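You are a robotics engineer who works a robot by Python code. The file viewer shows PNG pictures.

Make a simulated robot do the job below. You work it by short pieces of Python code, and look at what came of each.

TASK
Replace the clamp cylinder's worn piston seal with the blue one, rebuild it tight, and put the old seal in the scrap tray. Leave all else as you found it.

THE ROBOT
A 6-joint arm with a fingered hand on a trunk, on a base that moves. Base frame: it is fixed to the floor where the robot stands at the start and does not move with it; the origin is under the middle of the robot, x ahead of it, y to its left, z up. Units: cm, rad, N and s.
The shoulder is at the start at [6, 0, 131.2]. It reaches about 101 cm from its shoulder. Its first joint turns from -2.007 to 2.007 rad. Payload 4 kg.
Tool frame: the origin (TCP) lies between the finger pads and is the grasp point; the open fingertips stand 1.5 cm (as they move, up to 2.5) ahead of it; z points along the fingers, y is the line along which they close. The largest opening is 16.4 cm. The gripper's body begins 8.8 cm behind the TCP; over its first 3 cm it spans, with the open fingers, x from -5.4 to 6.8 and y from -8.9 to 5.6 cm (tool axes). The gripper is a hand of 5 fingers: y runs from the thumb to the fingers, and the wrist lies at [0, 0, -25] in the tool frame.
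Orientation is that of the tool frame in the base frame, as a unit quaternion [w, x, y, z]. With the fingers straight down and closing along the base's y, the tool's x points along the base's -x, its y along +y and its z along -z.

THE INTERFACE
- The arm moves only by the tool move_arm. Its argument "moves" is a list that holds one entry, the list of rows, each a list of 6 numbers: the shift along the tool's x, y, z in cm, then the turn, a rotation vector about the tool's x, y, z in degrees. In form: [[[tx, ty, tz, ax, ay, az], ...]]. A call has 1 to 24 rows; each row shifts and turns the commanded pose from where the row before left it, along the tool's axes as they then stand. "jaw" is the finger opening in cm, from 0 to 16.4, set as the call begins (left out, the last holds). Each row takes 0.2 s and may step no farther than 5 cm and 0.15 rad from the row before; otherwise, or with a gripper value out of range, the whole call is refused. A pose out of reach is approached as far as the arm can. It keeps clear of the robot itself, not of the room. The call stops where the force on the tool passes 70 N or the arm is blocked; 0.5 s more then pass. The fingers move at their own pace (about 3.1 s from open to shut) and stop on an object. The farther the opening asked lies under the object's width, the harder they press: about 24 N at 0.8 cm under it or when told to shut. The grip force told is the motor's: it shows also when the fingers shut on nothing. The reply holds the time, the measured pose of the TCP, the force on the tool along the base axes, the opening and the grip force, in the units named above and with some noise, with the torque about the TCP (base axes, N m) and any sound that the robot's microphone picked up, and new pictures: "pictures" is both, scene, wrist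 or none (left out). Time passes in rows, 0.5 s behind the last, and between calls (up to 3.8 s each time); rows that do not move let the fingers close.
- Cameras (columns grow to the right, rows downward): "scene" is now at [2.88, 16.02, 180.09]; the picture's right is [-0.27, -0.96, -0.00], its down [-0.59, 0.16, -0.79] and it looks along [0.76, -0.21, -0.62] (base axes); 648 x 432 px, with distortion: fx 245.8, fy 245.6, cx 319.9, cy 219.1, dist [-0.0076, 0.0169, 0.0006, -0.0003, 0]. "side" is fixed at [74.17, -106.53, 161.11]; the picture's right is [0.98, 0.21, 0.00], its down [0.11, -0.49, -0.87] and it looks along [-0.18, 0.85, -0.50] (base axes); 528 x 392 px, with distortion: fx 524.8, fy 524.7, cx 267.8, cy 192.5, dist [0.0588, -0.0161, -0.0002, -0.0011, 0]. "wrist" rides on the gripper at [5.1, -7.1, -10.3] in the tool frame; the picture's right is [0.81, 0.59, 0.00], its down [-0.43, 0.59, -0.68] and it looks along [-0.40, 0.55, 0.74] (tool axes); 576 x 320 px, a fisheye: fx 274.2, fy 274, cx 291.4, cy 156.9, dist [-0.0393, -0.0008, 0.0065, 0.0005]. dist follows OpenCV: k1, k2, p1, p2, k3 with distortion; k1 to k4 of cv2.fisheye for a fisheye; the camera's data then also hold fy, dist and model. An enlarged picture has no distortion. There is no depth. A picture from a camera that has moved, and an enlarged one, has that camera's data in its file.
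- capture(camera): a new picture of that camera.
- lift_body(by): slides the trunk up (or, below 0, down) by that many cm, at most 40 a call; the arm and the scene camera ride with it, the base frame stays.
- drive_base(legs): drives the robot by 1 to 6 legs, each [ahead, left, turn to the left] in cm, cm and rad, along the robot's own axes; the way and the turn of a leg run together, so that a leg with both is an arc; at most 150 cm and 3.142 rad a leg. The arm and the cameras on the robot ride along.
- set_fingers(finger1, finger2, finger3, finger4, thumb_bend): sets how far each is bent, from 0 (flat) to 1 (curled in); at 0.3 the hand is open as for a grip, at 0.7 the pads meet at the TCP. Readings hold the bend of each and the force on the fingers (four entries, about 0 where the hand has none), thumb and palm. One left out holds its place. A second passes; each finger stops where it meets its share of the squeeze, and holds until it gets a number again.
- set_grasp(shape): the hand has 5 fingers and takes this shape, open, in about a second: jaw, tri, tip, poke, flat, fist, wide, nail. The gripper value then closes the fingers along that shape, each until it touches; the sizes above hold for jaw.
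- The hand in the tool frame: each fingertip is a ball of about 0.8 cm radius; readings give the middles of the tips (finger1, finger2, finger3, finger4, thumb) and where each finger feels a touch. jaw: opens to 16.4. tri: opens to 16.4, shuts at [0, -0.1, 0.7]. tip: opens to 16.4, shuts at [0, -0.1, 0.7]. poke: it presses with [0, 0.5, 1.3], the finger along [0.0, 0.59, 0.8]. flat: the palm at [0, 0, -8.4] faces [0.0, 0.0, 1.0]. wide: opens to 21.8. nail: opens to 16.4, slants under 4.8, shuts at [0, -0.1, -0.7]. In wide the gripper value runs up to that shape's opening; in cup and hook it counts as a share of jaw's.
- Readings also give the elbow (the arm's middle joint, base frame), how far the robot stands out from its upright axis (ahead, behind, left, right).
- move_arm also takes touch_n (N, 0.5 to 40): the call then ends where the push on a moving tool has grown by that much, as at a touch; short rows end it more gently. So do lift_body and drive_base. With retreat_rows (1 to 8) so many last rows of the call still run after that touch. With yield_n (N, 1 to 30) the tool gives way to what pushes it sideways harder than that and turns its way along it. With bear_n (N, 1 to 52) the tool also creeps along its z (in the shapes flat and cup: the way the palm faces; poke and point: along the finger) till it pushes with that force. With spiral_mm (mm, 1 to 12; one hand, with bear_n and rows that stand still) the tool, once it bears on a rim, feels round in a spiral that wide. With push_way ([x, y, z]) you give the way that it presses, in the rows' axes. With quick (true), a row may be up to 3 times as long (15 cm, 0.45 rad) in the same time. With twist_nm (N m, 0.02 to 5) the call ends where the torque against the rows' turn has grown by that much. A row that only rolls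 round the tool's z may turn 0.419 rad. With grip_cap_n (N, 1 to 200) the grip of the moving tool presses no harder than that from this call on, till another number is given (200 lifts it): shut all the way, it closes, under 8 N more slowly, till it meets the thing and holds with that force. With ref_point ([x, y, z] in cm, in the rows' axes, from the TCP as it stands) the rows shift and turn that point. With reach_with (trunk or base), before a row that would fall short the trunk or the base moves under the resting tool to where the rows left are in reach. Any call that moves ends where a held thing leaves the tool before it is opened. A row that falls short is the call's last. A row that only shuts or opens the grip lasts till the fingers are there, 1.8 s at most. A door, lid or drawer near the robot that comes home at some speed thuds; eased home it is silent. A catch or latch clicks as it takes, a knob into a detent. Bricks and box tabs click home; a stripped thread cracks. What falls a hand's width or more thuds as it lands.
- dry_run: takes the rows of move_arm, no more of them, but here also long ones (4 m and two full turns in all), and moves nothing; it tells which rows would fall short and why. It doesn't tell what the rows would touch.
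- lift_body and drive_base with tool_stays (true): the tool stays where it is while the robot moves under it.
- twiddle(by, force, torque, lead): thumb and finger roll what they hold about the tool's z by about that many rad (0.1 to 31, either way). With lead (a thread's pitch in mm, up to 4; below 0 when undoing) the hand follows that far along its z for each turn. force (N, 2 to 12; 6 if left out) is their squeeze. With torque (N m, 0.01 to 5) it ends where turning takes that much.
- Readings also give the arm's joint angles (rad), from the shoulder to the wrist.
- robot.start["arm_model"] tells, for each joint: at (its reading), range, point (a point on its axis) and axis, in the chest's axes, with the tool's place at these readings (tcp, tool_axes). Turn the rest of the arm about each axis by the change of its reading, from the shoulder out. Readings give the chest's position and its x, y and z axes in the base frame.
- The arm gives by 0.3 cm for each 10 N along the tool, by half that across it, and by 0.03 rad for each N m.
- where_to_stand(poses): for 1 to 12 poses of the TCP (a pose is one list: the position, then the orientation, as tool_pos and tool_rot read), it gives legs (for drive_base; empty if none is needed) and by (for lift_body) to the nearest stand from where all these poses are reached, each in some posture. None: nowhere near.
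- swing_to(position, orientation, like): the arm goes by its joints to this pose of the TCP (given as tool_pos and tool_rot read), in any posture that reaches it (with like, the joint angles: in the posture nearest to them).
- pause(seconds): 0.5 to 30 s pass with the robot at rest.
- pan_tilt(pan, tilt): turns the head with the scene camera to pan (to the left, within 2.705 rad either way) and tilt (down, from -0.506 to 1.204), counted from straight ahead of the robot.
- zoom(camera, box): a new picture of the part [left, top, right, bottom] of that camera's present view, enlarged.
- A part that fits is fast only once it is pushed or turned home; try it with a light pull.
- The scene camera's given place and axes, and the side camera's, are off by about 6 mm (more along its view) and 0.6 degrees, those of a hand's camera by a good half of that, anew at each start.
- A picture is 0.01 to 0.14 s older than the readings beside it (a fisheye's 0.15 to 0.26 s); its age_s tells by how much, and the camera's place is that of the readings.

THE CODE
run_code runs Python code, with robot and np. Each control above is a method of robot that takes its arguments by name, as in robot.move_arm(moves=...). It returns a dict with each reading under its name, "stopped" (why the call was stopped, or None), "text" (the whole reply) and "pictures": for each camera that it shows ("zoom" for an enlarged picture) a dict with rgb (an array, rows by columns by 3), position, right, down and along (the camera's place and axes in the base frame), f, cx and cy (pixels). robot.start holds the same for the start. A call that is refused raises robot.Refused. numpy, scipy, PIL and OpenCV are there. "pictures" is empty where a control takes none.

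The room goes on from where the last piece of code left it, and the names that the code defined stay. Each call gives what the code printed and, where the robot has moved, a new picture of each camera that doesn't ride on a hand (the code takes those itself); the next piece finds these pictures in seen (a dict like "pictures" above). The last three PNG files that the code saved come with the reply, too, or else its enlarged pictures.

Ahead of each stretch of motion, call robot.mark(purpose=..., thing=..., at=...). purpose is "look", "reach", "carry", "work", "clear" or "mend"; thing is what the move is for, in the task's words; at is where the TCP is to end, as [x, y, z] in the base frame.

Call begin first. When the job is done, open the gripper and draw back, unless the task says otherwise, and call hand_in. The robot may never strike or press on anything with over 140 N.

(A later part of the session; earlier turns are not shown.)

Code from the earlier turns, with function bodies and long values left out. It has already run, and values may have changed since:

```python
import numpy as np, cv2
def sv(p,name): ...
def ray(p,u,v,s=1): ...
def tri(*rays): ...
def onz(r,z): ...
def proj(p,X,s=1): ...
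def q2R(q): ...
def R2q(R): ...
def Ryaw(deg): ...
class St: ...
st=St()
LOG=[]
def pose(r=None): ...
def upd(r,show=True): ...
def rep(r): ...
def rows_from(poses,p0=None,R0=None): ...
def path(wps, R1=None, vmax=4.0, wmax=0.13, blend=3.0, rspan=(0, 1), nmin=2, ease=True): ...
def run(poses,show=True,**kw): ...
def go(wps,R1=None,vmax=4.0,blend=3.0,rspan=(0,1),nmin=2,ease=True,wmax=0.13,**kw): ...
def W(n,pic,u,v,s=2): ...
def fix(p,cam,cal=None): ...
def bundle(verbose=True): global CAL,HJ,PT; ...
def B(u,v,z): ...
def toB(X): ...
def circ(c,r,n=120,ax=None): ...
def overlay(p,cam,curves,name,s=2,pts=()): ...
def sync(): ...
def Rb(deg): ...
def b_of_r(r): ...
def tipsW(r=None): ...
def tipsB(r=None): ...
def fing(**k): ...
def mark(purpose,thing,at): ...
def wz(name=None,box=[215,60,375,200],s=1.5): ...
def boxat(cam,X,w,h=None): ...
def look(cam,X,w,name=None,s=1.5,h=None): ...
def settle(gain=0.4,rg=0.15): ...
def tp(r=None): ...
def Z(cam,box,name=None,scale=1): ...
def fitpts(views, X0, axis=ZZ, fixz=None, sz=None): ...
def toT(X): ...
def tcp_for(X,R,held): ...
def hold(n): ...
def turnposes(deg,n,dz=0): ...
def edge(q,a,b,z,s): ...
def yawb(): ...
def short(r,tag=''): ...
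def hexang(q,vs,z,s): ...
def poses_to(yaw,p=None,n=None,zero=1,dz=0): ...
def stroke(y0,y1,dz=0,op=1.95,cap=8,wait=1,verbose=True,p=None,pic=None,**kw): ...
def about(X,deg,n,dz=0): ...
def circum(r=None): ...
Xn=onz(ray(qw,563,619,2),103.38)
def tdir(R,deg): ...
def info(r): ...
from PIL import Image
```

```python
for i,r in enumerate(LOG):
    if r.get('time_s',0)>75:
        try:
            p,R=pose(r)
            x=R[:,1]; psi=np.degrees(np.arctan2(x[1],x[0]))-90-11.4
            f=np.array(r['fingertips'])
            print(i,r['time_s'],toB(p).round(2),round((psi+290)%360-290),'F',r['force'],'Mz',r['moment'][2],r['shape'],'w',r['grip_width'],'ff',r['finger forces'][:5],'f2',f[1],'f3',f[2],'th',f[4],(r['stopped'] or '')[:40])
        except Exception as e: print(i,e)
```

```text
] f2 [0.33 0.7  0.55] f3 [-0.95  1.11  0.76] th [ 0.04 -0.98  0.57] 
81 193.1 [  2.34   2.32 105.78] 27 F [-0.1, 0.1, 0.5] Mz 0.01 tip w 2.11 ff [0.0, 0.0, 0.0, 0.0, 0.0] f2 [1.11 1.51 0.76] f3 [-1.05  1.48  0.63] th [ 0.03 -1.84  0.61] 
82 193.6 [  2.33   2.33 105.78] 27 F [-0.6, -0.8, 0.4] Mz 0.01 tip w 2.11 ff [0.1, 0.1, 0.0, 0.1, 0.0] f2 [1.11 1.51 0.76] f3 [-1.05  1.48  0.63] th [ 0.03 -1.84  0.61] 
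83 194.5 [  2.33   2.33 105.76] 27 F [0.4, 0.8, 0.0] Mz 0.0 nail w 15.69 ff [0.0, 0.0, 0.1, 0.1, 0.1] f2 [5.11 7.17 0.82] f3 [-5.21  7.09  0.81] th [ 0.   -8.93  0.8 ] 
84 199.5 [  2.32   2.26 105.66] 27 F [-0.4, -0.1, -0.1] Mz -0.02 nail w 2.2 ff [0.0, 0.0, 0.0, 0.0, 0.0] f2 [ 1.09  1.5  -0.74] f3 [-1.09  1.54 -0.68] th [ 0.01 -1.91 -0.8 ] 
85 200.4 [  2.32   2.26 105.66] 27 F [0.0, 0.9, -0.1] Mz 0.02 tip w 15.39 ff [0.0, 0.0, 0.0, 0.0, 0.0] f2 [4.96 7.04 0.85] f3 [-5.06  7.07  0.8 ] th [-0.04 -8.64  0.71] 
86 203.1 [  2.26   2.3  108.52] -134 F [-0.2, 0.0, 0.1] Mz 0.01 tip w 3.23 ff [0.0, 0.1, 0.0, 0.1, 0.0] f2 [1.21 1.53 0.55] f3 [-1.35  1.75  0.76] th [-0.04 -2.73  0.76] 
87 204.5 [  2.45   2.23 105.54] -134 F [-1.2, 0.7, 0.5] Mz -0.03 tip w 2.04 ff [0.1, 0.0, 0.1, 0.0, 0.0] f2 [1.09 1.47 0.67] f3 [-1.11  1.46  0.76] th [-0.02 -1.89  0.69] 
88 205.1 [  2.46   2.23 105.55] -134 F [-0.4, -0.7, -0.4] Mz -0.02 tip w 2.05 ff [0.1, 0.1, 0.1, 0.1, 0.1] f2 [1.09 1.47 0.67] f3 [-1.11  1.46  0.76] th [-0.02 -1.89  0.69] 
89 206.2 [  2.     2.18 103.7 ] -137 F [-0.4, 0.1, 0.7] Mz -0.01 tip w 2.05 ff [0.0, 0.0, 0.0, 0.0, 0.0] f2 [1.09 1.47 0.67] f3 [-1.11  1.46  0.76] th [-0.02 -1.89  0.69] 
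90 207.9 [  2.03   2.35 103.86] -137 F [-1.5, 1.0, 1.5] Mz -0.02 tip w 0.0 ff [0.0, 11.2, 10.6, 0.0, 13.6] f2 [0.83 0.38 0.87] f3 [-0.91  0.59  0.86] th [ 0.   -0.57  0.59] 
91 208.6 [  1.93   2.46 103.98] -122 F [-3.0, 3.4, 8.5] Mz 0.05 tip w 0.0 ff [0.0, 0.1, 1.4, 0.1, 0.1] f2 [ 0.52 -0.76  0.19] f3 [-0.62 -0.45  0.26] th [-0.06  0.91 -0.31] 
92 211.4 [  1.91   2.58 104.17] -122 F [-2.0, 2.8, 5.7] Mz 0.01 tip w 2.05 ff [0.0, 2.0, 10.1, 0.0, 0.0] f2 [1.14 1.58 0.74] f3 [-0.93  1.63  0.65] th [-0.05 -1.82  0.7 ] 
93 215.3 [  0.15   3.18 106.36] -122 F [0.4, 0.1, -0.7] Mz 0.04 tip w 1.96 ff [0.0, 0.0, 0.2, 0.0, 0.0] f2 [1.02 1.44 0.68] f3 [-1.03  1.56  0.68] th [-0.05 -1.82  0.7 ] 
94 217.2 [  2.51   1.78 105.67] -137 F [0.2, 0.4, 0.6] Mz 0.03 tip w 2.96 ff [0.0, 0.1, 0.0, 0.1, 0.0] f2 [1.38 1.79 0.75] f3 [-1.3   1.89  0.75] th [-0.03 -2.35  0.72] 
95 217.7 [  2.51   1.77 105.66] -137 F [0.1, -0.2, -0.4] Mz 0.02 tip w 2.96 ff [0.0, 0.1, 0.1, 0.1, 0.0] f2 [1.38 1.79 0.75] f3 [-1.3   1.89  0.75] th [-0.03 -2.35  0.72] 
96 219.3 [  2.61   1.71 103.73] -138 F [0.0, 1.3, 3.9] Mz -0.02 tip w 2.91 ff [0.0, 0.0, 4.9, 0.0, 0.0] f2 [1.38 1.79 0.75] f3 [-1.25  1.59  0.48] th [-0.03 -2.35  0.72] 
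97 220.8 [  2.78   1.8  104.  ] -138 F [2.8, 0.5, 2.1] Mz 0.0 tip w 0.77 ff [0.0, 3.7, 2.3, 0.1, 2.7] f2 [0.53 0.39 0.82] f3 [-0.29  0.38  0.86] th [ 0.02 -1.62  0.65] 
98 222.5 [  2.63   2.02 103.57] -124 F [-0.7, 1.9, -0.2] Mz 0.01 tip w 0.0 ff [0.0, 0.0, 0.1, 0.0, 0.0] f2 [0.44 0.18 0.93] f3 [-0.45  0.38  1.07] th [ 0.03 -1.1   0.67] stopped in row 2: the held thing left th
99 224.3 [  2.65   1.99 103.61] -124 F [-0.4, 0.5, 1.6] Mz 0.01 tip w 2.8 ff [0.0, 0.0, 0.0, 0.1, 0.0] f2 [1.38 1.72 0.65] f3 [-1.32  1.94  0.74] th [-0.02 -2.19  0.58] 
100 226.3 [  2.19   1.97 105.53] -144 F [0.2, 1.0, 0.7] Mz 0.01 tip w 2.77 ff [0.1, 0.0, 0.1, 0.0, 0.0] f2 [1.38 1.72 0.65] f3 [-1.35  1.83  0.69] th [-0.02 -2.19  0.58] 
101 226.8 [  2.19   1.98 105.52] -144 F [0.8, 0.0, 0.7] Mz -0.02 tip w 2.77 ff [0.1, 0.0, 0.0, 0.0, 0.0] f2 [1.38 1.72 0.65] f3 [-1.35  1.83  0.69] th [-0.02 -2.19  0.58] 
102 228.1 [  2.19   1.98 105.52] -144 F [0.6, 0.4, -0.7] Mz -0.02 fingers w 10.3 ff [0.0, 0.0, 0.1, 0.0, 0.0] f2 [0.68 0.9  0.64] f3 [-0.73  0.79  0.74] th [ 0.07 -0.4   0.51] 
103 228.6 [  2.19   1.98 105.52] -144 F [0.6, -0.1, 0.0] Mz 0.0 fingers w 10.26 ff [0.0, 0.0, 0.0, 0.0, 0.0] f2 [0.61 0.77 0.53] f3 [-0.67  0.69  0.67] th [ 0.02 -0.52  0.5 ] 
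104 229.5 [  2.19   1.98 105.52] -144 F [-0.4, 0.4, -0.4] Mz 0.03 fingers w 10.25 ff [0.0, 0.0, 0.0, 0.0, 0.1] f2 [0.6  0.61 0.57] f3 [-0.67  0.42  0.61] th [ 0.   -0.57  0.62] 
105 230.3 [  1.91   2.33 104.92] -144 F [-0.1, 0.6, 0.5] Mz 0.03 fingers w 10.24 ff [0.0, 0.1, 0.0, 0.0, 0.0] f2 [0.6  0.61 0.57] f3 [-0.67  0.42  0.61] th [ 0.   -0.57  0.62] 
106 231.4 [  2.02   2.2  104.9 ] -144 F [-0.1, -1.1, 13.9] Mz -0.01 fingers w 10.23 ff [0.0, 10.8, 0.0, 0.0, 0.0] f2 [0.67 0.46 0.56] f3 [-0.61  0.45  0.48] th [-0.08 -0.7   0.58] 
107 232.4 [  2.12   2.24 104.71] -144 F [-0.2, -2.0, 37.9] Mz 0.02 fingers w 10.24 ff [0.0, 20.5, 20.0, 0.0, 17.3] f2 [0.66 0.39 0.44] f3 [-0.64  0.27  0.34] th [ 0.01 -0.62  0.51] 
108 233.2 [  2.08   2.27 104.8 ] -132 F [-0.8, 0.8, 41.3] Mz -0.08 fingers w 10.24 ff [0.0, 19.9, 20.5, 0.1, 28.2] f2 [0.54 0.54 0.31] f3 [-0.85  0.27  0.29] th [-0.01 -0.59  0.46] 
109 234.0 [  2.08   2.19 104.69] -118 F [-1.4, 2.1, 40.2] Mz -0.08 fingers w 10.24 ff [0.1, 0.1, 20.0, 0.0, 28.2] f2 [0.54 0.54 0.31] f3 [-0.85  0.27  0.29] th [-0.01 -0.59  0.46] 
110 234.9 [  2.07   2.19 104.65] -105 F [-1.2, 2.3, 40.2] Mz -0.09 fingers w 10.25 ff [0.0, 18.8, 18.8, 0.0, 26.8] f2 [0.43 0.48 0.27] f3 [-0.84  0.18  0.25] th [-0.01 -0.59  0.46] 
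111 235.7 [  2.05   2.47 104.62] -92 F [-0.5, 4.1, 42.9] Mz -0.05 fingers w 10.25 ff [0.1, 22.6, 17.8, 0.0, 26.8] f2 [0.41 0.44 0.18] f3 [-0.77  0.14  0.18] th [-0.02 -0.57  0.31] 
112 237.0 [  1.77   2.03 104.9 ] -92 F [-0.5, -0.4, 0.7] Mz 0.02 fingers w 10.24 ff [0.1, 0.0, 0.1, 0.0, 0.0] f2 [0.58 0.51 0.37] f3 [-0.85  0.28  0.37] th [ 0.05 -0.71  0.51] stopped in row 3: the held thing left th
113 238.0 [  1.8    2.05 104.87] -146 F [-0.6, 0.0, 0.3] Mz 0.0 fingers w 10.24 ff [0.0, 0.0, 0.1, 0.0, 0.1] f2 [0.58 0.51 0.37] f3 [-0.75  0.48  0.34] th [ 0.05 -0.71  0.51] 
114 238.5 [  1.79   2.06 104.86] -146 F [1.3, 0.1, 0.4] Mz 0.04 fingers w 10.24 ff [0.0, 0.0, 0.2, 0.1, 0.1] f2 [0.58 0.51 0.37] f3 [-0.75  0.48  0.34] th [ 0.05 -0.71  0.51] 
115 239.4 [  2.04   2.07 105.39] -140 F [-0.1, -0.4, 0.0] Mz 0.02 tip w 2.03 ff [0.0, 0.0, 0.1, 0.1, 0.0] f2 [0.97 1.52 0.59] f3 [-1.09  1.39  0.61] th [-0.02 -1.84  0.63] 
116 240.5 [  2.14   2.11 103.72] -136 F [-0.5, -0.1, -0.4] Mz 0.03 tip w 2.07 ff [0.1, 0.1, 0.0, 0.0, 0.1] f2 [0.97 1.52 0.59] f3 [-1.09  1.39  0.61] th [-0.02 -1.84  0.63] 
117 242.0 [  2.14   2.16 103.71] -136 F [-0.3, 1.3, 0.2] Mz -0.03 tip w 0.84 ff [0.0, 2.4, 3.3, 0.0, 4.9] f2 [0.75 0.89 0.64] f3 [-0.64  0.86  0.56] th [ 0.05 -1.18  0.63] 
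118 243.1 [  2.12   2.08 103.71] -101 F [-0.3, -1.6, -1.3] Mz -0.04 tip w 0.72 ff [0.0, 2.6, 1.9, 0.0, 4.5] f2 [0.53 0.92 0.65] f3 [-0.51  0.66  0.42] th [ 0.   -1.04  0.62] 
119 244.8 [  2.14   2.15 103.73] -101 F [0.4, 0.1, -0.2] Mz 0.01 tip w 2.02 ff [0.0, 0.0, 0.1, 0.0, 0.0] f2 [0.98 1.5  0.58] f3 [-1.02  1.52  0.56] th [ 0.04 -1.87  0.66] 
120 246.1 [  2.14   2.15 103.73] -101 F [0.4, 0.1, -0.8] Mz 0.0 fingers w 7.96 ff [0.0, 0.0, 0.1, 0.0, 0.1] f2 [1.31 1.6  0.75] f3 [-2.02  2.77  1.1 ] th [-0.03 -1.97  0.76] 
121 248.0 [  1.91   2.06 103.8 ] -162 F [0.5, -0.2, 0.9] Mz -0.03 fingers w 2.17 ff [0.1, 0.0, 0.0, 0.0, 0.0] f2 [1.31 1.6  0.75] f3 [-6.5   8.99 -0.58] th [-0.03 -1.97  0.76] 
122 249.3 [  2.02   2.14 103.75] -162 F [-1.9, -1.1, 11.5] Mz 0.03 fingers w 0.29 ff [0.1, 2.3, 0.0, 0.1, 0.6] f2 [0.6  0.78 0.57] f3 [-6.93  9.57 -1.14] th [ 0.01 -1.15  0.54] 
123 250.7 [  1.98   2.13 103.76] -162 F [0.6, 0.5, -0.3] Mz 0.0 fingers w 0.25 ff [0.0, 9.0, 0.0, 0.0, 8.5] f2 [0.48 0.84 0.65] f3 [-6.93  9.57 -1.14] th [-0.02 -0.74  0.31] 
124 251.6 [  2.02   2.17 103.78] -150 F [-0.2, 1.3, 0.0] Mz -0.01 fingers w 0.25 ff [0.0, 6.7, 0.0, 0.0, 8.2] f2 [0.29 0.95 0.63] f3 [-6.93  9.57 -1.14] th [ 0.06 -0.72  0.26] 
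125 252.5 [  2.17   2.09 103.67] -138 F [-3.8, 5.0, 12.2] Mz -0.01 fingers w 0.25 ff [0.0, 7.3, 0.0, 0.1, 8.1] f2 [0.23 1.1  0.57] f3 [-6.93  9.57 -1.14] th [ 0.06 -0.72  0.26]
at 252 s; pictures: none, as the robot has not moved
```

```python
for i,r in enumerate(LOG[:81]):
    if i>28:
        try:
            p,R=pose(r)
            x=R[:,1]; psi=np.degrees(np.arctan2(x[1],x[0]))-90-11.4
            f=np.array(r['fingertips'])
            print(i,r['time_s'],toB(p).round(2),round((psi+290)%360-290),r['force'],r['moment'][2],r['shape'],r['grip_width'],[r['finger forces'][k] for k in (1,2,4)],f[1],f[2],f[4],(r['stopped'] or '')[:30])
        except Exception as e: print(i,e)
```

```text
29 104.1 [ -2.48   5.03 103.51] -48 [0.6, -0.2, 0.2] 0.01 tip 0.0 [0.0, 0.0, 0.0] [ 0.59 -0.71  0.66] [-0.58 -0.68  0.59] [ 0.    0.93 -0.14] 
30 108.3 [ -2.47   5.03 103.51] -48 [0.5, -0.1, 0.2] -0.02 fingers 6.7 [0.0, 0.0, 0.1] [ 0.45 -1.14  0.33] [-0.51 -1.1   0.2 ] [-0.09  0.3  -0.78] 
31 112.0 [  0.91   0.14 104.84] -18 [-0.2, -0.4, -0.3] 0.02 fingers 2.85 [0.0, 0.1, 0.0] [1.83 2.64 0.53] [-5.77  7.92  0.31] [-0.03 -3.32  0.76] 
32 113.2 [  1.08   0.17 103.69] -18 [0.1, 0.3, 0.7] -0.01 fingers 2.84 [0.1, 0.0, 0.0] [1.86 2.58 0.7 ] [-6.82  9.38 -0.95] [-0.03 -3.32  0.76] 
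33 114.6 [  1.11   0.16 103.72] -18 [0.1, -0.8, 1.8] 0.03 fingers 1.61 [1.4, 0.0, 1.6] [1.   1.54 0.76] [-6.86  9.57 -1.  ] [-0.04 -1.86  0.71] 
34 116.5 [  1.     0.19 104.61] -18 [0.9, -0.3, 0.2] 0.01 fingers 1.55 [0.0, 0.1, 0.1] [1.06 1.55 0.58] [-6.86  9.57 -1.  ] [ 0.02 -1.86  0.58] stopped in row 7: the held thi
35 118.0 [  1.15   0.1  104.39] -18 [-0.9, -0.2, 0.2] 0.0 fingers 2.41 [0.0, 0.0, 0.1] [1.73 2.26 0.61] [-6.86  9.57 -1.  ] [-0.06 -2.88  0.63] 
36 119.3 [  1.14  -0.   103.63] -18 [-2.2, -0.6, 12.9] -0.01 fingers 2.43 [1.0, 0.0, 0.4] [1.73 2.26 0.61] [-6.86  9.57 -1.  ] [ 0.04 -2.94  0.74] 
37 120.6 [  1.19  -0.22 104.06] -18 [-2.0, -4.8, 38.8] 0.1 fingers 1.1 [3.5, 0.1, 2.4] [0.82 1.52 0.92] [-6.86  9.57 -1.  ] [ 0.1  -1.28  0.58] 
38 122.2 [  1.17  -0.11 104.11] -18 [-2.0, -4.1, 21.2] 0.0 fingers 1.02 [8.2, 0.0, 23.5] [0.68 1.62 0.97] [-6.86  9.57 -1.  ] [-0.02 -1.12  0.77] 
39 123.5 [  1.2    0.11 103.49] -18 [0.3, 1.3, 12.0] 0.07 fingers 3.41 [1.7, 0.0, 0.2] [1.87 2.6  0.59] [-6.86  9.57 -1.  ] [ 0.03 -3.03  0.73] 
40 125.0 [  1.09  -0.04 107.77] -5 [0.2, -0.2, 0.2] -0.01 fingers 3.4 [0.0, 0.0, 0.1] [1.76 2.43 0.66] [-6.86  9.57 -1.  ] [-0.02 -3.06  0.63] 
41 127.2 [  2.16   2.23 105.15] 6 [0.8, -0.1, -0.5] 0.02 tip 2.5 [0.1, 0.0, 0.0] [1.03 1.49 0.75] [-1.53  2.15  0.73] [-0.05 -1.85  0.58] 
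42 128.3 [  2.26   2.18 103.82] 5 [-0.1, 1.1, -0.2] -0.03 tip 2.15 [0.0, 0.0, 0.0] [1.03 1.46 0.6 ] [-1.13  1.44  0.71] [-0.06 -1.83  0.68] 
43 130.1 [  2.23   2.16 103.82] 5 [0.2, -0.7, -0.1] -0.01 tip 0.61 [2.8, 4.6, 6.5] [0.45 0.74 0.62] [-0.68  0.93  0.62] [ 0.06 -0.99  0.61] 
44 131.2 [  2.4    2.15 103.7 ] 22 [1.6, -0.5, -0.4] -0.01 tip 0.61 [3.8, 3.2, 6.2] [0.49 0.9  0.63] [-0.58  0.72  0.56] [ 0.06 -0.99  0.61] 
45 132.1 [  2.35   2.17 103.71] 39 [1.4, 2.5, -0.2] -0.05 tip 0.55 [6.5, 5.8, 7.8] [0.41 1.02 0.56] [-0.67  0.69  0.6 ] [ 0.06 -0.99  0.61] 
46 132.9 [  2.12   2.37 103.73] 56 [2.5, 2.6, 0.4] -0.13 tip 0.55 [8.8, 6.5, 10.1] [0.29 0.98 0.55] [-0.67  0.69  0.6 ] [ 0.06 -0.99  0.61] 
47 135.0 [  2.25   2.14 103.78] 2 [0.1, 0.1, 0.4] -0.04 tip 1.97 [0.1, 0.0, 0.0] [1.02 1.52 0.63] [-1.14  1.43  0.68] [-0.04 -1.75  0.69] 
48 136.7 [  2.2    2.39 103.72] 49 [2.0, 2.8, 0.1] -0.06 tip 0.62 [6.2, 4.2, 7.0] [0.41 1.22 0.57] [-0.69  0.54  0.61] [ 0.01 -0.9   0.57] 
49 138.8 [  2.17   2.2  103.82] 2 [0.7, 0.2, -0.1] -0.03 tip 1.93 [0.1, 0.1, 0.1] [1.03 1.45 0.69] [-1.14  1.42  0.71] [ 0.03 -1.79  0.76] 
50 140.3 [  2.15   2.16 103.72] 49 [0.0, 1.7, -0.7] -0.06 tip 0.34 [5.0, 4.3, 7.2] [0.31 0.9  0.75] [-0.62  0.55  0.61] [ 0.06 -0.84  0.67] 
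51 142.5 [  2.33   2.12 103.73] 2 [0.6, 0.4, 0.1] 0.02 tip 1.97 [0.1, 0.0, 0.0] [1.   1.51 0.68] [-1.1   1.43  0.61] [-0.01 -1.74  0.58] 
52 144.2 [  2.16   2.23 103.74] 49 [0.3, 1.1, 0.0] -0.07 tip 1.08 [6.4, 2.9, 6.3] [0.47 1.23 0.61] [-0.87  0.74  0.53] [-0.04 -1.22  0.69] 
53 146.1 [  2.14   1.94 103.74] 2 [0.4, 0.3, -0.5] 0.01 tip 1.93 [0.0, 0.1, 0.0] [0.98 1.54 0.6 ] [-0.96  1.41  0.65] [-0.02 -1.69  0.58] 
54 147.8 [  2.25   2.12 103.73] 49 [-0.5, 2.6, 0.0] -0.09 tip 1.01 [6.9, 4.5, 6.5] [0.55 1.22 0.72] [-0.92  0.66  0.58] [-0.02 -1.14  0.57] 
55 149.8 [  2.25   2.14 103.86] 2 [-0.2, 1.0, -0.4] 0.01 tip 2.05 [0.1, 0.1, 0.1] [1.04 1.52 0.62] [-1.14  1.35  0.67] [-0.01 -1.82  0.6 ] 
56 151.5 [  2.29   2.17 103.82] 49 [0.4, 1.7, -0.5] -0.05 tip 1.23 [6.0, 4.2, 5.9] [0.5  1.21 0.67] [-0.91  0.83  0.57] [-0.02 -1.24  0.5 ] 
57 153.5 [  2.1    2.14 103.81] 2 [0.4, 0.7, 0.1] 0.0 tip 1.97 [0.0, 0.0, 0.0] [0.99 1.44 0.62] [-1.12  1.44  0.64] [-0.03 -1.78  0.7 ] 
58 155.2 [  2.24   2.26 103.83] 49 [0.0, 0.0, 0.4] -0.07 tip 0.93 [6.1, 4.0, 7.2] [0.54 1.28 0.59] [-0.9   0.75  0.6 ] [ 0.03 -1.2   0.68] 
59 157.1 [  2.2    2.21 103.84] 2 [-0.1, -0.2, 0.0] 0.05 tip 1.88 [0.0, 0.0, 0.0] [0.96 1.51 0.63] [-0.98  1.38  0.64] [ 0.01 -1.72  0.7 ] 
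60 158.8 [  2.23   2.23 103.8 ] 49 [0.7, 2.7, 0.4] -0.09 tip 0.82 [7.2, 5.1, 7.5] [0.46 1.28 0.65] [-0.89  0.79  0.64] [ 0.02 -1.19  0.69] 
61 161.0 [  2.15   2.08 103.9 ] 2 [-0.3, -0.4, 0.3] 0.03 tip 1.84 [0.0, 0.0, 0.1] [0.99 1.5  0.75] [-0.93  1.36  0.66] [ 0.08 -1.8   0.8 ] 
62 161.7 [  2.12   2.   103.64] -3 [0.4, 0.1, 0.4] -0.01 tip 1.88 [0.1, 0.0, 0.0] [0.99 1.5  0.75] [-0.93  1.36  0.66] [ 0.08 -1.8   0.8 ] 
63 164.1 [  2.11   2.03 103.6 ] -3 [-0.1, 1.0, 0.6] -0.04 tip 0.71 [6.1, 6.6, 7.3] [0.69 0.67 0.58] [-0.62  0.68  0.62] [ 0.04 -0.79  0.51] 
64 164.9 [  2.16   2.03 103.64] 12 [-1.9, 0.2, -0.6] -0.08 tip 0.71 [5.1, 7.0, 9.3] [0.44 0.79 0.51] [-0.52  0.91  0.62] [ 0.04 -0.79  0.51] 
65 165.6 [  2.21   2.01 103.65] 24 [-2.6, 1.2, 0.7] -0.08 tip 0.72 [6.9, 10.5, 14.2] [0.26 0.69 0.33] [-0.65  0.64  0.55] [ 0.04 -0.79  0.51] 
66 166.3 [  2.07   1.99 103.67] 36 [-2.5, -3.4, 1.3] -0.04 tip 0.66 [4.5, 12.2, 14.3] [0.66 0.03 0.3 ] [-0.72  0.72  0.6 ] [ 0.04 -0.79  0.51] 
67 167.0 [  2.25   1.83 103.81] 48 [-1.3, -3.0, 1.6] -0.08 tip 0.6 [14.6, 12.1, 14.1] [0.53 0.1  0.34] [-0.98  0.76  0.7 ] [-0.01 -0.67  0.38] 
68 169.2 [  2.25   2.25 103.81] 15 [-0.6, -1.1, -1.4] 0.02 tip 2.05 [0.1, 0.1, 0.0] [1.12 1.59 0.72] [-1.1   1.46  0.65] [ 0.   -1.84  0.72] 
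69 170.3 [  2.36   2.31 103.73] 2 [0.0, 0.3, -0.1] 0.0 tip 1.94 [0.0, 0.0, 0.0] [1.01 1.46 0.72] [-1.04  1.36  0.69] [ 0.   -1.84  0.72] 
70 172.6 [  2.5    2.65 104.03] 49 [3.5, 4.0, 2.7] -0.05 tip 0.1 [0.0, 0.0, 0.1] [0.28 0.63 0.79] [-0.84  0.4   0.55] [ 0.01 -0.68  0.46] 
71 175.3 [  2.19   2.22 103.89] 2 [-0.2, 0.0, 0.3] -0.01 tip 1.99 [0.0, 0.1, 0.0] [0.99 1.47 0.69] [-1.    1.44  0.7 ] [ 0.03 -1.83  0.62] 
72 177.6 [  2.4    2.37 103.79] 49 [1.0, 2.9, 0.4] -0.02 tip 0.66 [7.0, 4.2, 7.6] [0.26 0.96 0.57] [-0.52  0.26  0.38] [ 0.02 -0.79  0.4 ] 
73 179.7 [  2.29   2.32 103.74] 2 [0.7, 0.5, 0.6] 0.0 tip 2.0 [0.0, 0.1, 0.1] [1.02 1.38 0.59] [-1.14  1.37  0.69] [ 0.   -1.77  0.66] 
74 180.5 [  2.01   1.88 105.25] 2 [0.1, 0.0, 0.1] -0.03 tip 2.0 [0.0, 0.0, 0.0] [1.02 1.38 0.59] [-1.14  1.37  0.69] [ 0.   -1.77  0.66] 
75 182.2 [  1.99   1.86 105.26] -3 [-0.5, -0.9, 0.1] -0.01 tip 0.47 [0.1, 0.0, 0.1] [0.77 0.76 0.56] [-0.68  0.6   0.58] [-0.06 -0.77  0.53] 
76 183.9 [  2.19   2.02 104.78] -3 [-4.2, 3.2, 25.0] 0.0 tip 0.43 [21.0, 8.9, 0.3] [0.77 0.76 0.56] [-0.68  0.6   0.58] [ 0.01 -0.99  0.61] 
77 184.8 [  2.24   2.06 104.86] 12 [-5.1, 3.2, 30.8] -0.05 tip 0.3 [25.1, 11.9, 0.0] [0.67 0.81 0.71] [-0.74  0.73  0.65] [ 0.01 -0.92  0.59] 
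78 185.7 [  2.24   1.85 104.04] 27 [-0.9, -0.6, 5.5] 0.03 tip 0.33 [4.4, 0.0, 7.9] [-0.1   0.8   0.54] [-0.7   1.79  1.09] [ 0.01 -1.08  0.73] 
79 186.9 [  1.93   1.89 103.64] 42 [-1.0, -0.8, 7.7] -0.06 tip 0.49 [1.8, 1.1, 0.7] [0.49 0.73 0.62] [-0.83  0.91  0.85] [ 0.04 -0.98  0.57] 
80 188.1 [  2.1    1.73 103.62] 57 [-7.2, -3.1, 44.1] -0.32 tip 0.51 [0.1, 0.0, 0.1] [0.33 0.7  0.55] [-0.95  1.11  0.76] [ 0.04 -0.98  0.57]
at 252 s; pictures: none, as the robot has not moved
```

```python
ang=np.radians([-18,54,126,198,270])
for i,r in enumerate(LOG):
    if 'touch' not in r: continue
    f=np.array(r['fingertips']); t=r['touch']
    if isinstance(t,str): 
        import re,ast
        t=ast.literal_eval(re.sub(r'(?<=[\[ ])-(?=[,\]])','None',t))
    s=''
    for k in range(5):
        if t[k] is not None and not isinstance(t[k],str):
            er=np.array([np.cos(ang[k]),np.sin(ang[k]),0]); el=np.array([-er[1],er[0],0]); d=np.array(t[k])-f[k]
            s+=f" |{k+1}: F{r['finger forces'][k]:.0f} r{f[k]@er:.2f} in{-d@er:.2f} lat{d@el:.2f} dn{d[2]:.2f}"
    if s: print(i,s)
```

```text
7  |5: F1 r2.10 in0.58 lat-0.01 dn0.23
8  |2: F0 r2.15 in0.51 lat-0.05 dn-0.09 |5: F3 r1.29 in-0.08 lat0.28 dn0.57
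9  |2: F1 r2.15 in0.48 lat-0.07 dn0.07 |5: F4 r1.32 in0.14 lat0.12 dn0.18
10  |2: F1 r2.05 in0.50 lat-0.20 dn0.12 |5: F2 r1.32 in0.12 lat0.25 dn0.10
11  |2: F1 r2.05 in0.45 lat-0.22 dn-0.06 |5: F3 r1.32 in0.07 lat0.15 dn-0.04
15  |2: F4 r1.63 in0.23 lat-0.17 dn0.13 |5: F1 r1.87 in0.14 lat0.03 dn0.19
16  |2: F4 r1.08 in0.14 lat-0.09 dn0.02 |5: F3 r2.24 in0.30 lat0.16 dn-0.01
17  |2: F3 r1.73 in0.20 lat-0.16 dn0.00 |5: F3 r1.36 in0.13 lat0.10 dn0.03
18  |2: F5 r1.80 in0.10 lat-0.08 dn0.00 |5: F5 r1.36 in0.28 lat0.26 dn0.04
19  |2: F4 r1.67 in0.35 lat-0.29 dn0.05 |5: F3 r1.10 in0.58 lat0.19 dn0.21
23  |2: F3 r1.32 in0.59 lat-0.36 dn-0.07 |3: F1 r0.96 in0.48 lat-0.30 dn-0.03 |5: F3 r1.21 in0.57 lat-0.00 dn0.12
26  |3: F2 r1.81 in-1.72 lat0.23 dn-0.45
27  |2: F5 r0.49 in0.19 lat0.27 dn0.20 |3: F8 r0.79 in0.11 lat0.27 dn0.55 |5: F11 r0.92 in0.07 lat0.05 dn0.01
33  |2: F1 r1.83 in0.36 lat-0.08 dn0.00 |5: F2 r1.86 in0.29 lat0.14 dn0.10
36  |1: F0 r3.67 in-0.00 lat0.15 dn0.87 |2: F1 r2.85 in0.15 lat0.10 dn0.78 |5: F0 r2.94 in-0.07 lat0.12 dn0.91
37  |1: F3 r2.88 in0.13 lat0.11 dn0.54 |2: F4 r1.71 in0.01 lat-0.31 dn0.39 |5: F2 r1.28 in-0.14 lat0.23 dn0.84
38  |1: F8 r2.43 in0.06 lat0.08 dn0.77 |2: F8 r1.71 in0.05 lat-0.32 dn0.57 |5: F24 r1.12 in0.02 lat0.11 dn0.53
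39  |2: F2 r3.20 in0.16 lat-0.12 dn0.90
43  |2: F3 r0.86 in0.28 lat-0.09 dn-0.04 |3: F5 r1.15 in0.29 lat-0.01 dn-0.03 |5: F6 r0.99 in0.23 lat-0.16 dn0.02
44  |2: F4 r1.02 in0.30 lat-0.15 dn-0.01 |3: F3 r0.92 in0.30 lat0.08 dn0.02 |5: F6 r0.99 in0.25 lat0.03 dn-0.05
45  |2: F6 r1.07 in0.21 lat-0.17 dn0.16 |3: F6 r0.95 in0.33 lat-0.27 dn0.12 |5: F8 r0.99 in0.36 lat-0.07 dn0.00
46  |2: F9 r0.96 in0.10 lat-0.11 dn0.29 |3: F6 r0.95 in0.29 lat-0.16 dn0.20 |5: F10 r0.99 in0.41 lat-0.22 dn0.07
48  |2: F6 r1.23 in0.43 lat-0.20 dn0.12 |3: F4 r0.84 in0.19 lat-0.22 dn0.01 |5: F7 r0.90 in0.31 lat-0.06 dn0.05
50  |2: F5 r0.91 in0.18 lat-0.14 dn-0.06 |3: F4 r0.81 in0.09 lat-0.13 dn0.18 |5: F7 r0.84 in0.19 lat-0.09 dn-0.10
52  |2: F6 r1.27 in0.39 lat-0.40 dn0.03 |3: F3 r1.11 in0.43 lat-0.35 dn-0.02 |5: F6 r1.22 in0.49 lat0.09 dn-0.06
54  |2: F7 r1.31 in0.43 lat-0.26 dn-0.01 |3: F4 r1.07 in0.45 lat-0.40 dn0.03 |5: F6 r1.14 in0.52 lat-0.03 dn0.05
56  |2: F6 r1.27 in0.51 lat-0.28 dn-0.02 |3: F4 r1.21 in0.58 lat-0.27 dn0.00 |5: F6 r1.24 in0.51 lat0.08 dn-0.03
58  |2: F6 r1.35 in0.64 lat-0.23 dn0.00 |3: F4 r1.14 in0.41 lat-0.34 dn0.00 |5: F7 r1.20 in0.64 lat-0.01 dn0.04
60  |2: F7 r1.31 in0.52 lat-0.34 dn-0.09 |3: F5 r1.16 in0.57 lat-0.31 dn-0.02 |5: F8 r1.19 in0.48 lat-0.00 dn-0.08
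63  |2: F6 r0.95 in0.16 lat0.12 dn0.14 |3: F7 r0.91 in0.14 lat-0.00 dn0.02 |5: F7 r0.79 in0.26 lat-0.04 dn-0.05
64  |2: F5 r0.90 in0.20 lat0.05 dn-0.02 |3: F7 r1.04 in0.29 lat0.00 dn-0.07 |5: F9 r0.79 in-0.00 lat-0.12 dn0.01
65  |2: F7 r0.71 in0.13 lat-0.20 dn0.38 |3: F10 r0.90 in0.08 lat-0.09 dn0.13 |5: F14 r0.79 in0.13 lat-0.09 dn-0.02
66  |2: F4 r0.41 in0.08 lat0.30 dn0.74 |3: F12 r1.01 in0.12 lat0.09 dn0.17 |5: F14 r0.79 in0.14 lat-0.06 dn-0.02
67  |2: F15 r0.39 in-0.06 lat0.14 dn0.67 |3: F12 r1.19 in0.12 lat-0.08 dn0.02 |5: F14 r0.67 in0.13 lat-0.17 dn0.45
72  |2: F7 r0.93 in0.24 lat-0.36 dn0.66 |3: F4 r0.52 in0.17 lat-0.21 dn0.28 |5: F8 r0.79 in0.14 lat-0.08 dn-0.01
76  |2: F21 r1.07 in0.28 lat0.12 dn0.72 |3: F9 r0.89 in0.27 lat-0.19 dn0.67 |5: F0 r0.99 in0.42 lat-0.01 dn0.71
77  |2: F25 r1.05 in0.23 lat0.07 dn0.62 |3: F12 r1.03 in0.34 lat-0.18 dn0.67
78  |2: F4 r0.59 in0.17 lat0.25 dn0.16 |5: F8 r1.08 in0.26 lat0.13 dn0.07
79  |2: F2 r0.88 in0.14 lat0.00 dn0.81 |3: F1 r1.22 in0.12 lat-0.31 dn0.58 |5: F1 r0.98 in0.02 lat-0.17 dn0.66
90  |2: F11 r0.80 in0.12 lat0.07 dn0.10 |3: F11 r1.01 in0.24 lat-0.07 dn0.16 |5: F14 r0.57 in0.14 lat-0.00 dn0.00
91  |3: F1 r0.00 in-2.57 lat0.51 dn-2.57
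92  |2: F2 r1.95 in0.18 lat0.66 dn0.02 |3: F10 r1.87 in-0.42 lat0.13 dn0.17
96  |3: F5 r2.02 in-1.24 lat0.32 dn-0.16
97  |2: F4 r0.63 in0.44 lat0.16 dn0.04 |3: F2 r0.48 in0.39 lat0.08 dn-0.01 |5: F3 r1.62 in0.32 lat-0.15 dn-0.06
106  |2: F11 r0.77 in0.30 lat0.39 dn0.36
107  |2: F20 r0.70 in0.26 lat0.37 dn0.63 |3: F20 r0.59 in0.24 lat-0.32 dn0.68 |5: F17 r0.62 in0.23 lat0.01 dn0.35
108  |2: F20 r0.75 in0.31 lat0.05 dn0.59 |3: F20 r0.72 in0.35 lat-0.51 dn0.59 |5: F28 r0.59 in0.04 lat-0.14 dn0.56
109  |3: F20 r0.72 in0.39 lat-0.37 dn0.62 |5: F28 r0.59 in0.14 lat-0.07 dn0.50
110  |2: F19 r0.64 in0.31 lat0.06 dn0.62 |3: F19 r0.64 in0.35 lat-0.31 dn0.55 |5: F27 r0.59 in0.12 lat0.10 dn0.48
111  |2: F23 r0.60 in0.28 lat-0.01 dn0.57 |3: F18 r0.57 in0.34 lat-0.19 dn0.52 |5: F27 r0.57 in0.21 lat-0.02 dn0.49
117  |2: F2 r1.16 in0.51 lat0.16 dn0.00 |3: F3 r1.07 in0.42 lat-0.07 dn0.02 |5: F5 r1.18 in0.47 lat-0.18 dn0.00
118  |2: F3 r1.06 in0.27 lat-0.06 dn0.00 |3: F2 r0.83 in0.29 lat-0.04 dn0.08 |5: F4 r1.04 in0.35 lat0.08 dn0.00
122  |2: F2 r0.98 in0.31 lat-0.08 dn0.09 |5: F1 r1.15 in0.40 lat0.15 dn-0.04
123  |2: F9 r0.96 in0.14 lat-0.31 dn0.48 |5: F8 r0.74 in0.05 lat0.10 dn0.05
124  |2: F7 r0.94 in0.01 lat-0.11 dn0.23 |5: F8 r0.72 in0.18 lat-0.01 dn0.04
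125  |2: F7 r1.03 in0.33 lat-0.16 dn0.29 |5: F8 r0.72 in0.20 lat-0.03 dn0.15
at 252 s; pictures: none, as the robot has not moved
```

```python
mark('mend','nut of the clamp cylinder',B(2.11,2.25,104.4))
r=run([(st.cp+B(-0.08,0.08,0.15)-B(0,0,0),st.cR)],show=False); info(r)
r=upd(robot.set_grasp(shape='nail'),False); short(r)
ps_=path([B(2.11,2.25,104.5)],Rb(-117),ease=False,nmin=3)
r=run(ps_+[ps_[-1]]*12,jaw=2.6,show=False); info(r)
r=upd(robot.pause(seconds=0.5),False); info(r)
a=look('side',B(2,2,104),44,'a.png',1.5)
b=look('scene',B(2,2,104),32,'b.png',1.5)
c=wz('c.png')
```

```text
t=252.9 B=[  1.99   2.18 103.68] F=[0.3, 1.9, 0.0] Mz=-0.04 w=0.25 g=7.9 ff=[8.6, 0.1, 7.9] 
     f1 [ 1.72 -0.5   0.73] f2 [0.23 1.1  0.57] f3 [-6.93  9.57 -1.14] th [ 0.06 -0.72  0.26] ff [0.0, 8.6, 0.1, 0.0, 7.9, 0.0] bend [0.65, 0.7, 0.0, 0.0, 0.67] nut [ 0.19 -0.03  0.3 ]
 t=253.8 B=[  1.96   2.07 103.94] F=[-0.5, -0.4, 0.1] Mz=-0.01 w=15.53 g=0.0 ff=[0.1, 0.0, 0.0] 
 t=257.3 B=[  2.06   2.24 104.43] F=[0.0, -0.1, 0.1] Mz=-0.01 w=2.56 g=0.0 ff=[0.1, 0.1, 0.1] 
     f1 [11.18 -3.67 -1.01] f2 [ 1.21  1.68 -0.76] f3 [-1.18  1.71 -0.79] th [ 0.02 -2.12 -0.73] ff [0.1, 0.1, 0.1, 0.1, 0.1, 0.1] bend [0.0, 0.7, 0.7, 0.0, 0.58] nut [0.1  0.   1.05]
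 t=257.8 B=[  2.06   2.24 104.43] F=[-0.1, -0.4, 0.2] Mz=-0.02 w=2.58 g=0.0 ff=[0.0, 0.0, 0.0] 
     f1 [11.11 -3.65 -0.95] f2 [ 1.33  1.69 -0.64] f3 [-1.18  1.71 -0.79] th [ 0.02 -2.12 -0.73] ff [0.0, 0.0, 0.0, 0.0, 0.0, 0.0] bend [0.0, 0.7, 0.7, 0.0, 0.58] nut [0.1  0.   1.05]
at 258 s; pictures: scene, side, a.png, b.png, c.png
```

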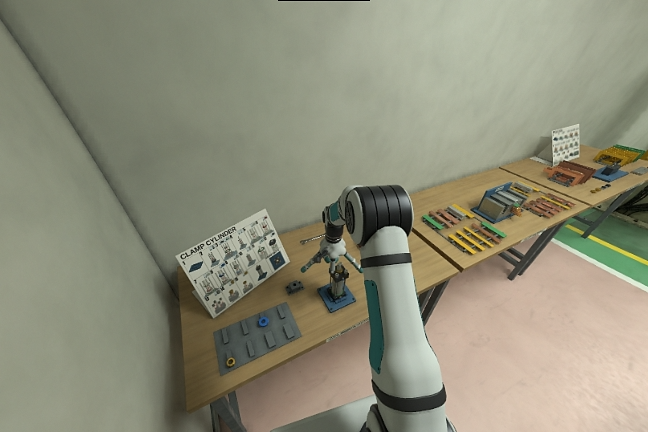

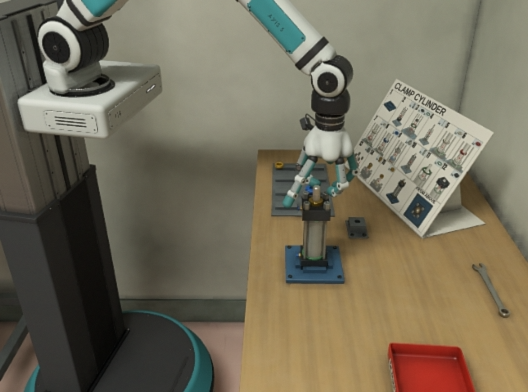

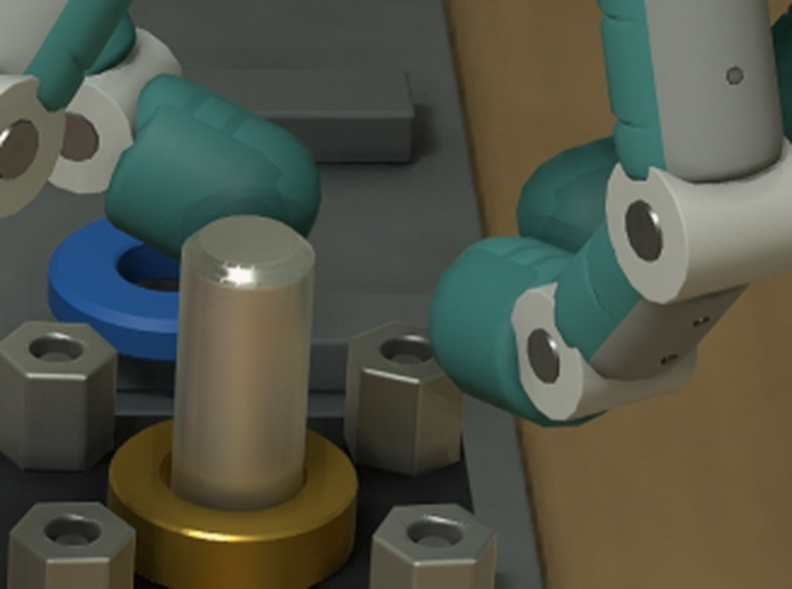

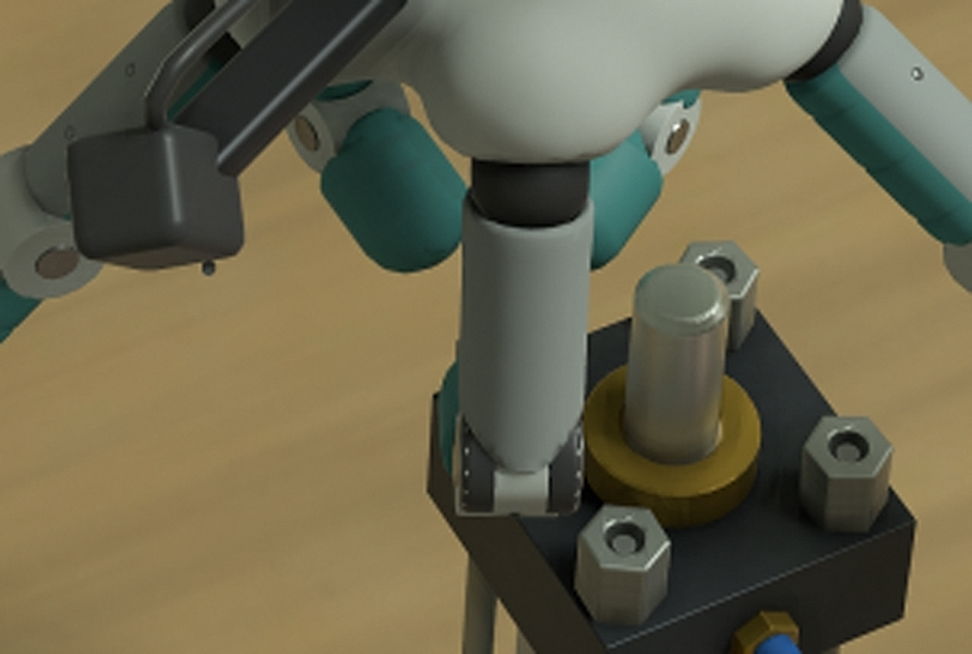

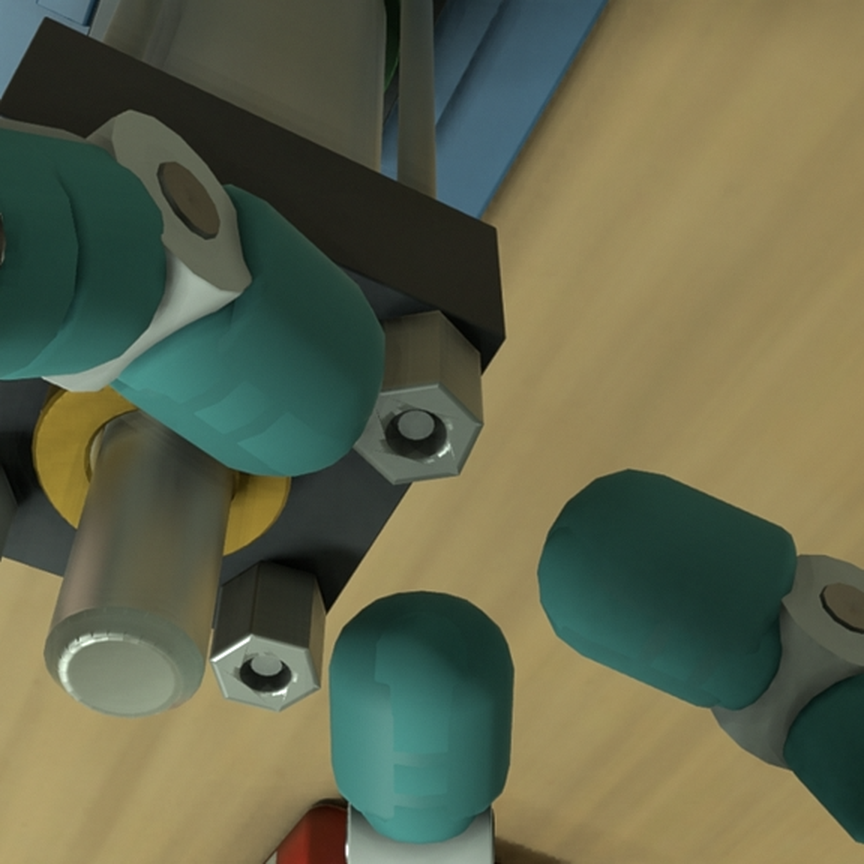

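```python
q=fix(c,'wrist')
vs=[(384,391),(439,384),(481,424),(461,476),(398,484),(357,444)]
print(hexang(q,vs+vs[:1],103.38,1.5))
Xc=np.array([toB(onz(ray(q,*a,1.5),103.38)) for a in vs]); print(Xc.mean(0))
# pins in tool frame: intersect the ray with the finger's side plane
def pin(uv,a,lat):
    o,d=ray(q,*uv,1.5); p,R=pose(); o=R.T@(o-p); d=R.T@d
    a=np.radians(a); er=np.array([np.cos(a),np.sin(a),0]); el=np.array([-er[1],er[0],0])
    t=(lat-o@el)/(d@el); X=o+t*d; return round(X@er,2),round(X[2],2)
print('thumb DIP',pin((188,200),270,0.75),'f2 DIP',pin((845,607),54,-0.7))
print(st.r['fingertips'])
```

```text
(np.float64(-23.4), array([0.59, 0.7 , 0.75, 0.72, 0.72, 0.77]))
[  2.029   2.314 103.38 ]
thumb DIP (np.float64(4.21), np.float64(-0.89)) f2 DIP (np.float64(4.39), np.float64(-0.82))
[[11.11, -3.65, -0.95], [1.33, 1.69, -0.64], [-1.18, 1.71, -0.79], [-11.38, -3.61, -1.09], [0.02, -2.12, -0.73]]
at 258 s; pictures: none, as the robot has not moved
```

```python
Xn=B(2.06,2.30,103.38)
def tch(r):
    f=np.array(r['fingertips']); t=r['touch']; s=''
    if isinstance(t,str):
        import re,ast
        t=ast.literal_eval(re.sub(r'(?<=[\[ ])-(?=[,\]])','None',t))
    for k in range(5):
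        er=np.array([np.cos(ang[k]),np.sin(ang[k]),0]); el=np.array([-er[1],er[0],0])
        if t[k] is not None and not isinstance(t[k],str):
            d=np.array(t[k])-f[k]
            s+=f" |{k+1}: F{r['finger forces'][k]:.1f} r{f[k]@er:.2f} l{f[k]@el:.2f} z{f[k][2]:.2f} (in{-d@er:.2f} lat{d@el:.2f} dn{d[2]:.2f})"
    print('    ',s)
mark('reach','nut of the clamp cylinder',B(2.08,2.30,102.6))
r=go([B(2.10,2.32,102.62)],Rb(-118),jaw=2.2,show=False,touch_n=4); short(r); tch(r)
if not r['stopped']:
    r=run(hold(3),jaw=0,grip_cap_n=10,show=False); short(r); tch(r)
    r=upd(robot.pause(seconds=0.5),False); short(r); tch(r)
c=wz('c.png'); a=look('side',B(2,2,103),26,'a.png',1.5)
```

```text
t=259.0 B=[  2.17   2.3  102.59] F=[0.5, -0.2, -0.6] Mz=0.02 w=2.27 g=0.0 ff=[0.0, 0.1, 0.1] 
Traceback (most recent call last):
  File "code77", line 14, in <module>
    r=go([B(2.10,2.32,102.62)],Rb(-118),jaw=2.2,show=False,touch_n=4); short(r); tch(r)
                                                                                 ~~~^^^
  File "code77", line 3, in tch
    f=np.array(r['fingertips']); t=r['touch']; s=''
                                   ~^^^^^^^^^
KeyError: 'touch'
at 259 s; pictures: scene, side
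```

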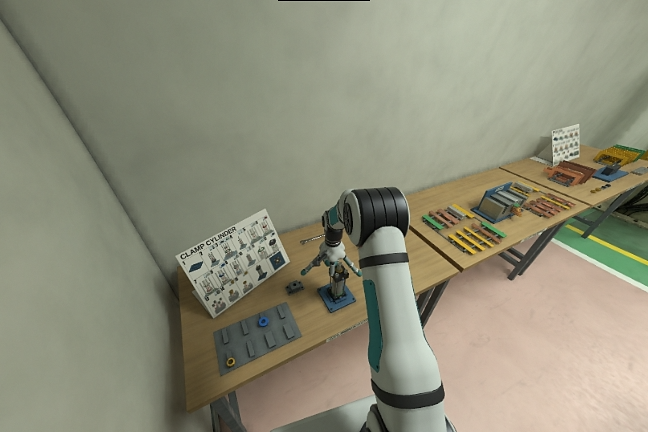

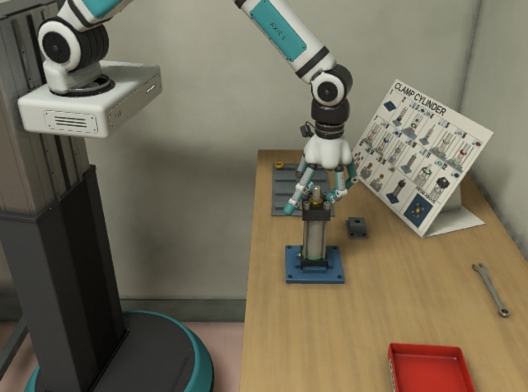

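```python
def tch(r):
    if 'touch' not in r: return
    f=np.array(r['fingertips']); t=r['touch']; s=''
    if isinstance(t,str):
        import re,ast
        t=ast.literal_eval(re.sub(r'(?<=[\[ ])-(?=[,\]])','None',t))
    for k in range(5):
        er=np.array([np.cos(ang[k]),np.sin(ang[k]),0]); el=np.array([-er[1],er[0],0])
        if t[k] is not None and not isinstance(t[k],str):
            d=np.array(t[k])-f[k]
            s+=f" |{k+1}: F{r['finger forces'][k]:.1f} r{f[k]@er:.2f} l{f[k]@el:.2f} z{f[k][2]:.2f} (in{-d@er:.2f} lat{d@el:.2f} dn{d[2]:.2f})"
    print('    ',s)
mark('work','nut of the clamp cylinder',st.cp)
r=run(hold(2),jaw=0,grip_cap_n=10,show=False); short(r); tch(r)
r=upd(robot.pause(seconds=0.5),False); short(r); tch(r)
c=wz('c.png'); a=look('side',B(2,2,103),26,'a.png',1.5)
```

```text
t=260.3 B=[  2.2    2.26 102.57] F=[0.5, -0.3, 1.0] Mz=0.0 w=0.93 g=7.4 ff=[2.9, 6.0, 6.1] 
      |2: F2.9 r1.22 l0.04 z-0.76 (in0.59 lat0.01 dn-0.02) |3: F6.0 r1.37 l0.02 z-0.73 (in0.45 lat0.17 dn0.13) |5: F6.1 r1.19 l-0.02 z-0.77 (in0.50 lat-0.19 dn0.04)
 t=260.8 B=[  2.19   2.27 102.58] F=[2.5, -0.1, 0.2] Mz=-0.02 w=0.93 g=8.8 ff=[3.0, 5.9, 5.8] 
      |2: F3.0 r1.22 l0.04 z-0.76 (in0.64 lat-0.05 dn-0.04) |3: F5.9 r1.37 l0.02 z-0.73 (in0.58 lat0.14 dn0.15) |5: F5.8 r1.19 l-0.02 z-0.77 (in0.54 lat-0.21 dn0.11)
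at 261 s; pictures: scene, side, c.png, a.png
```

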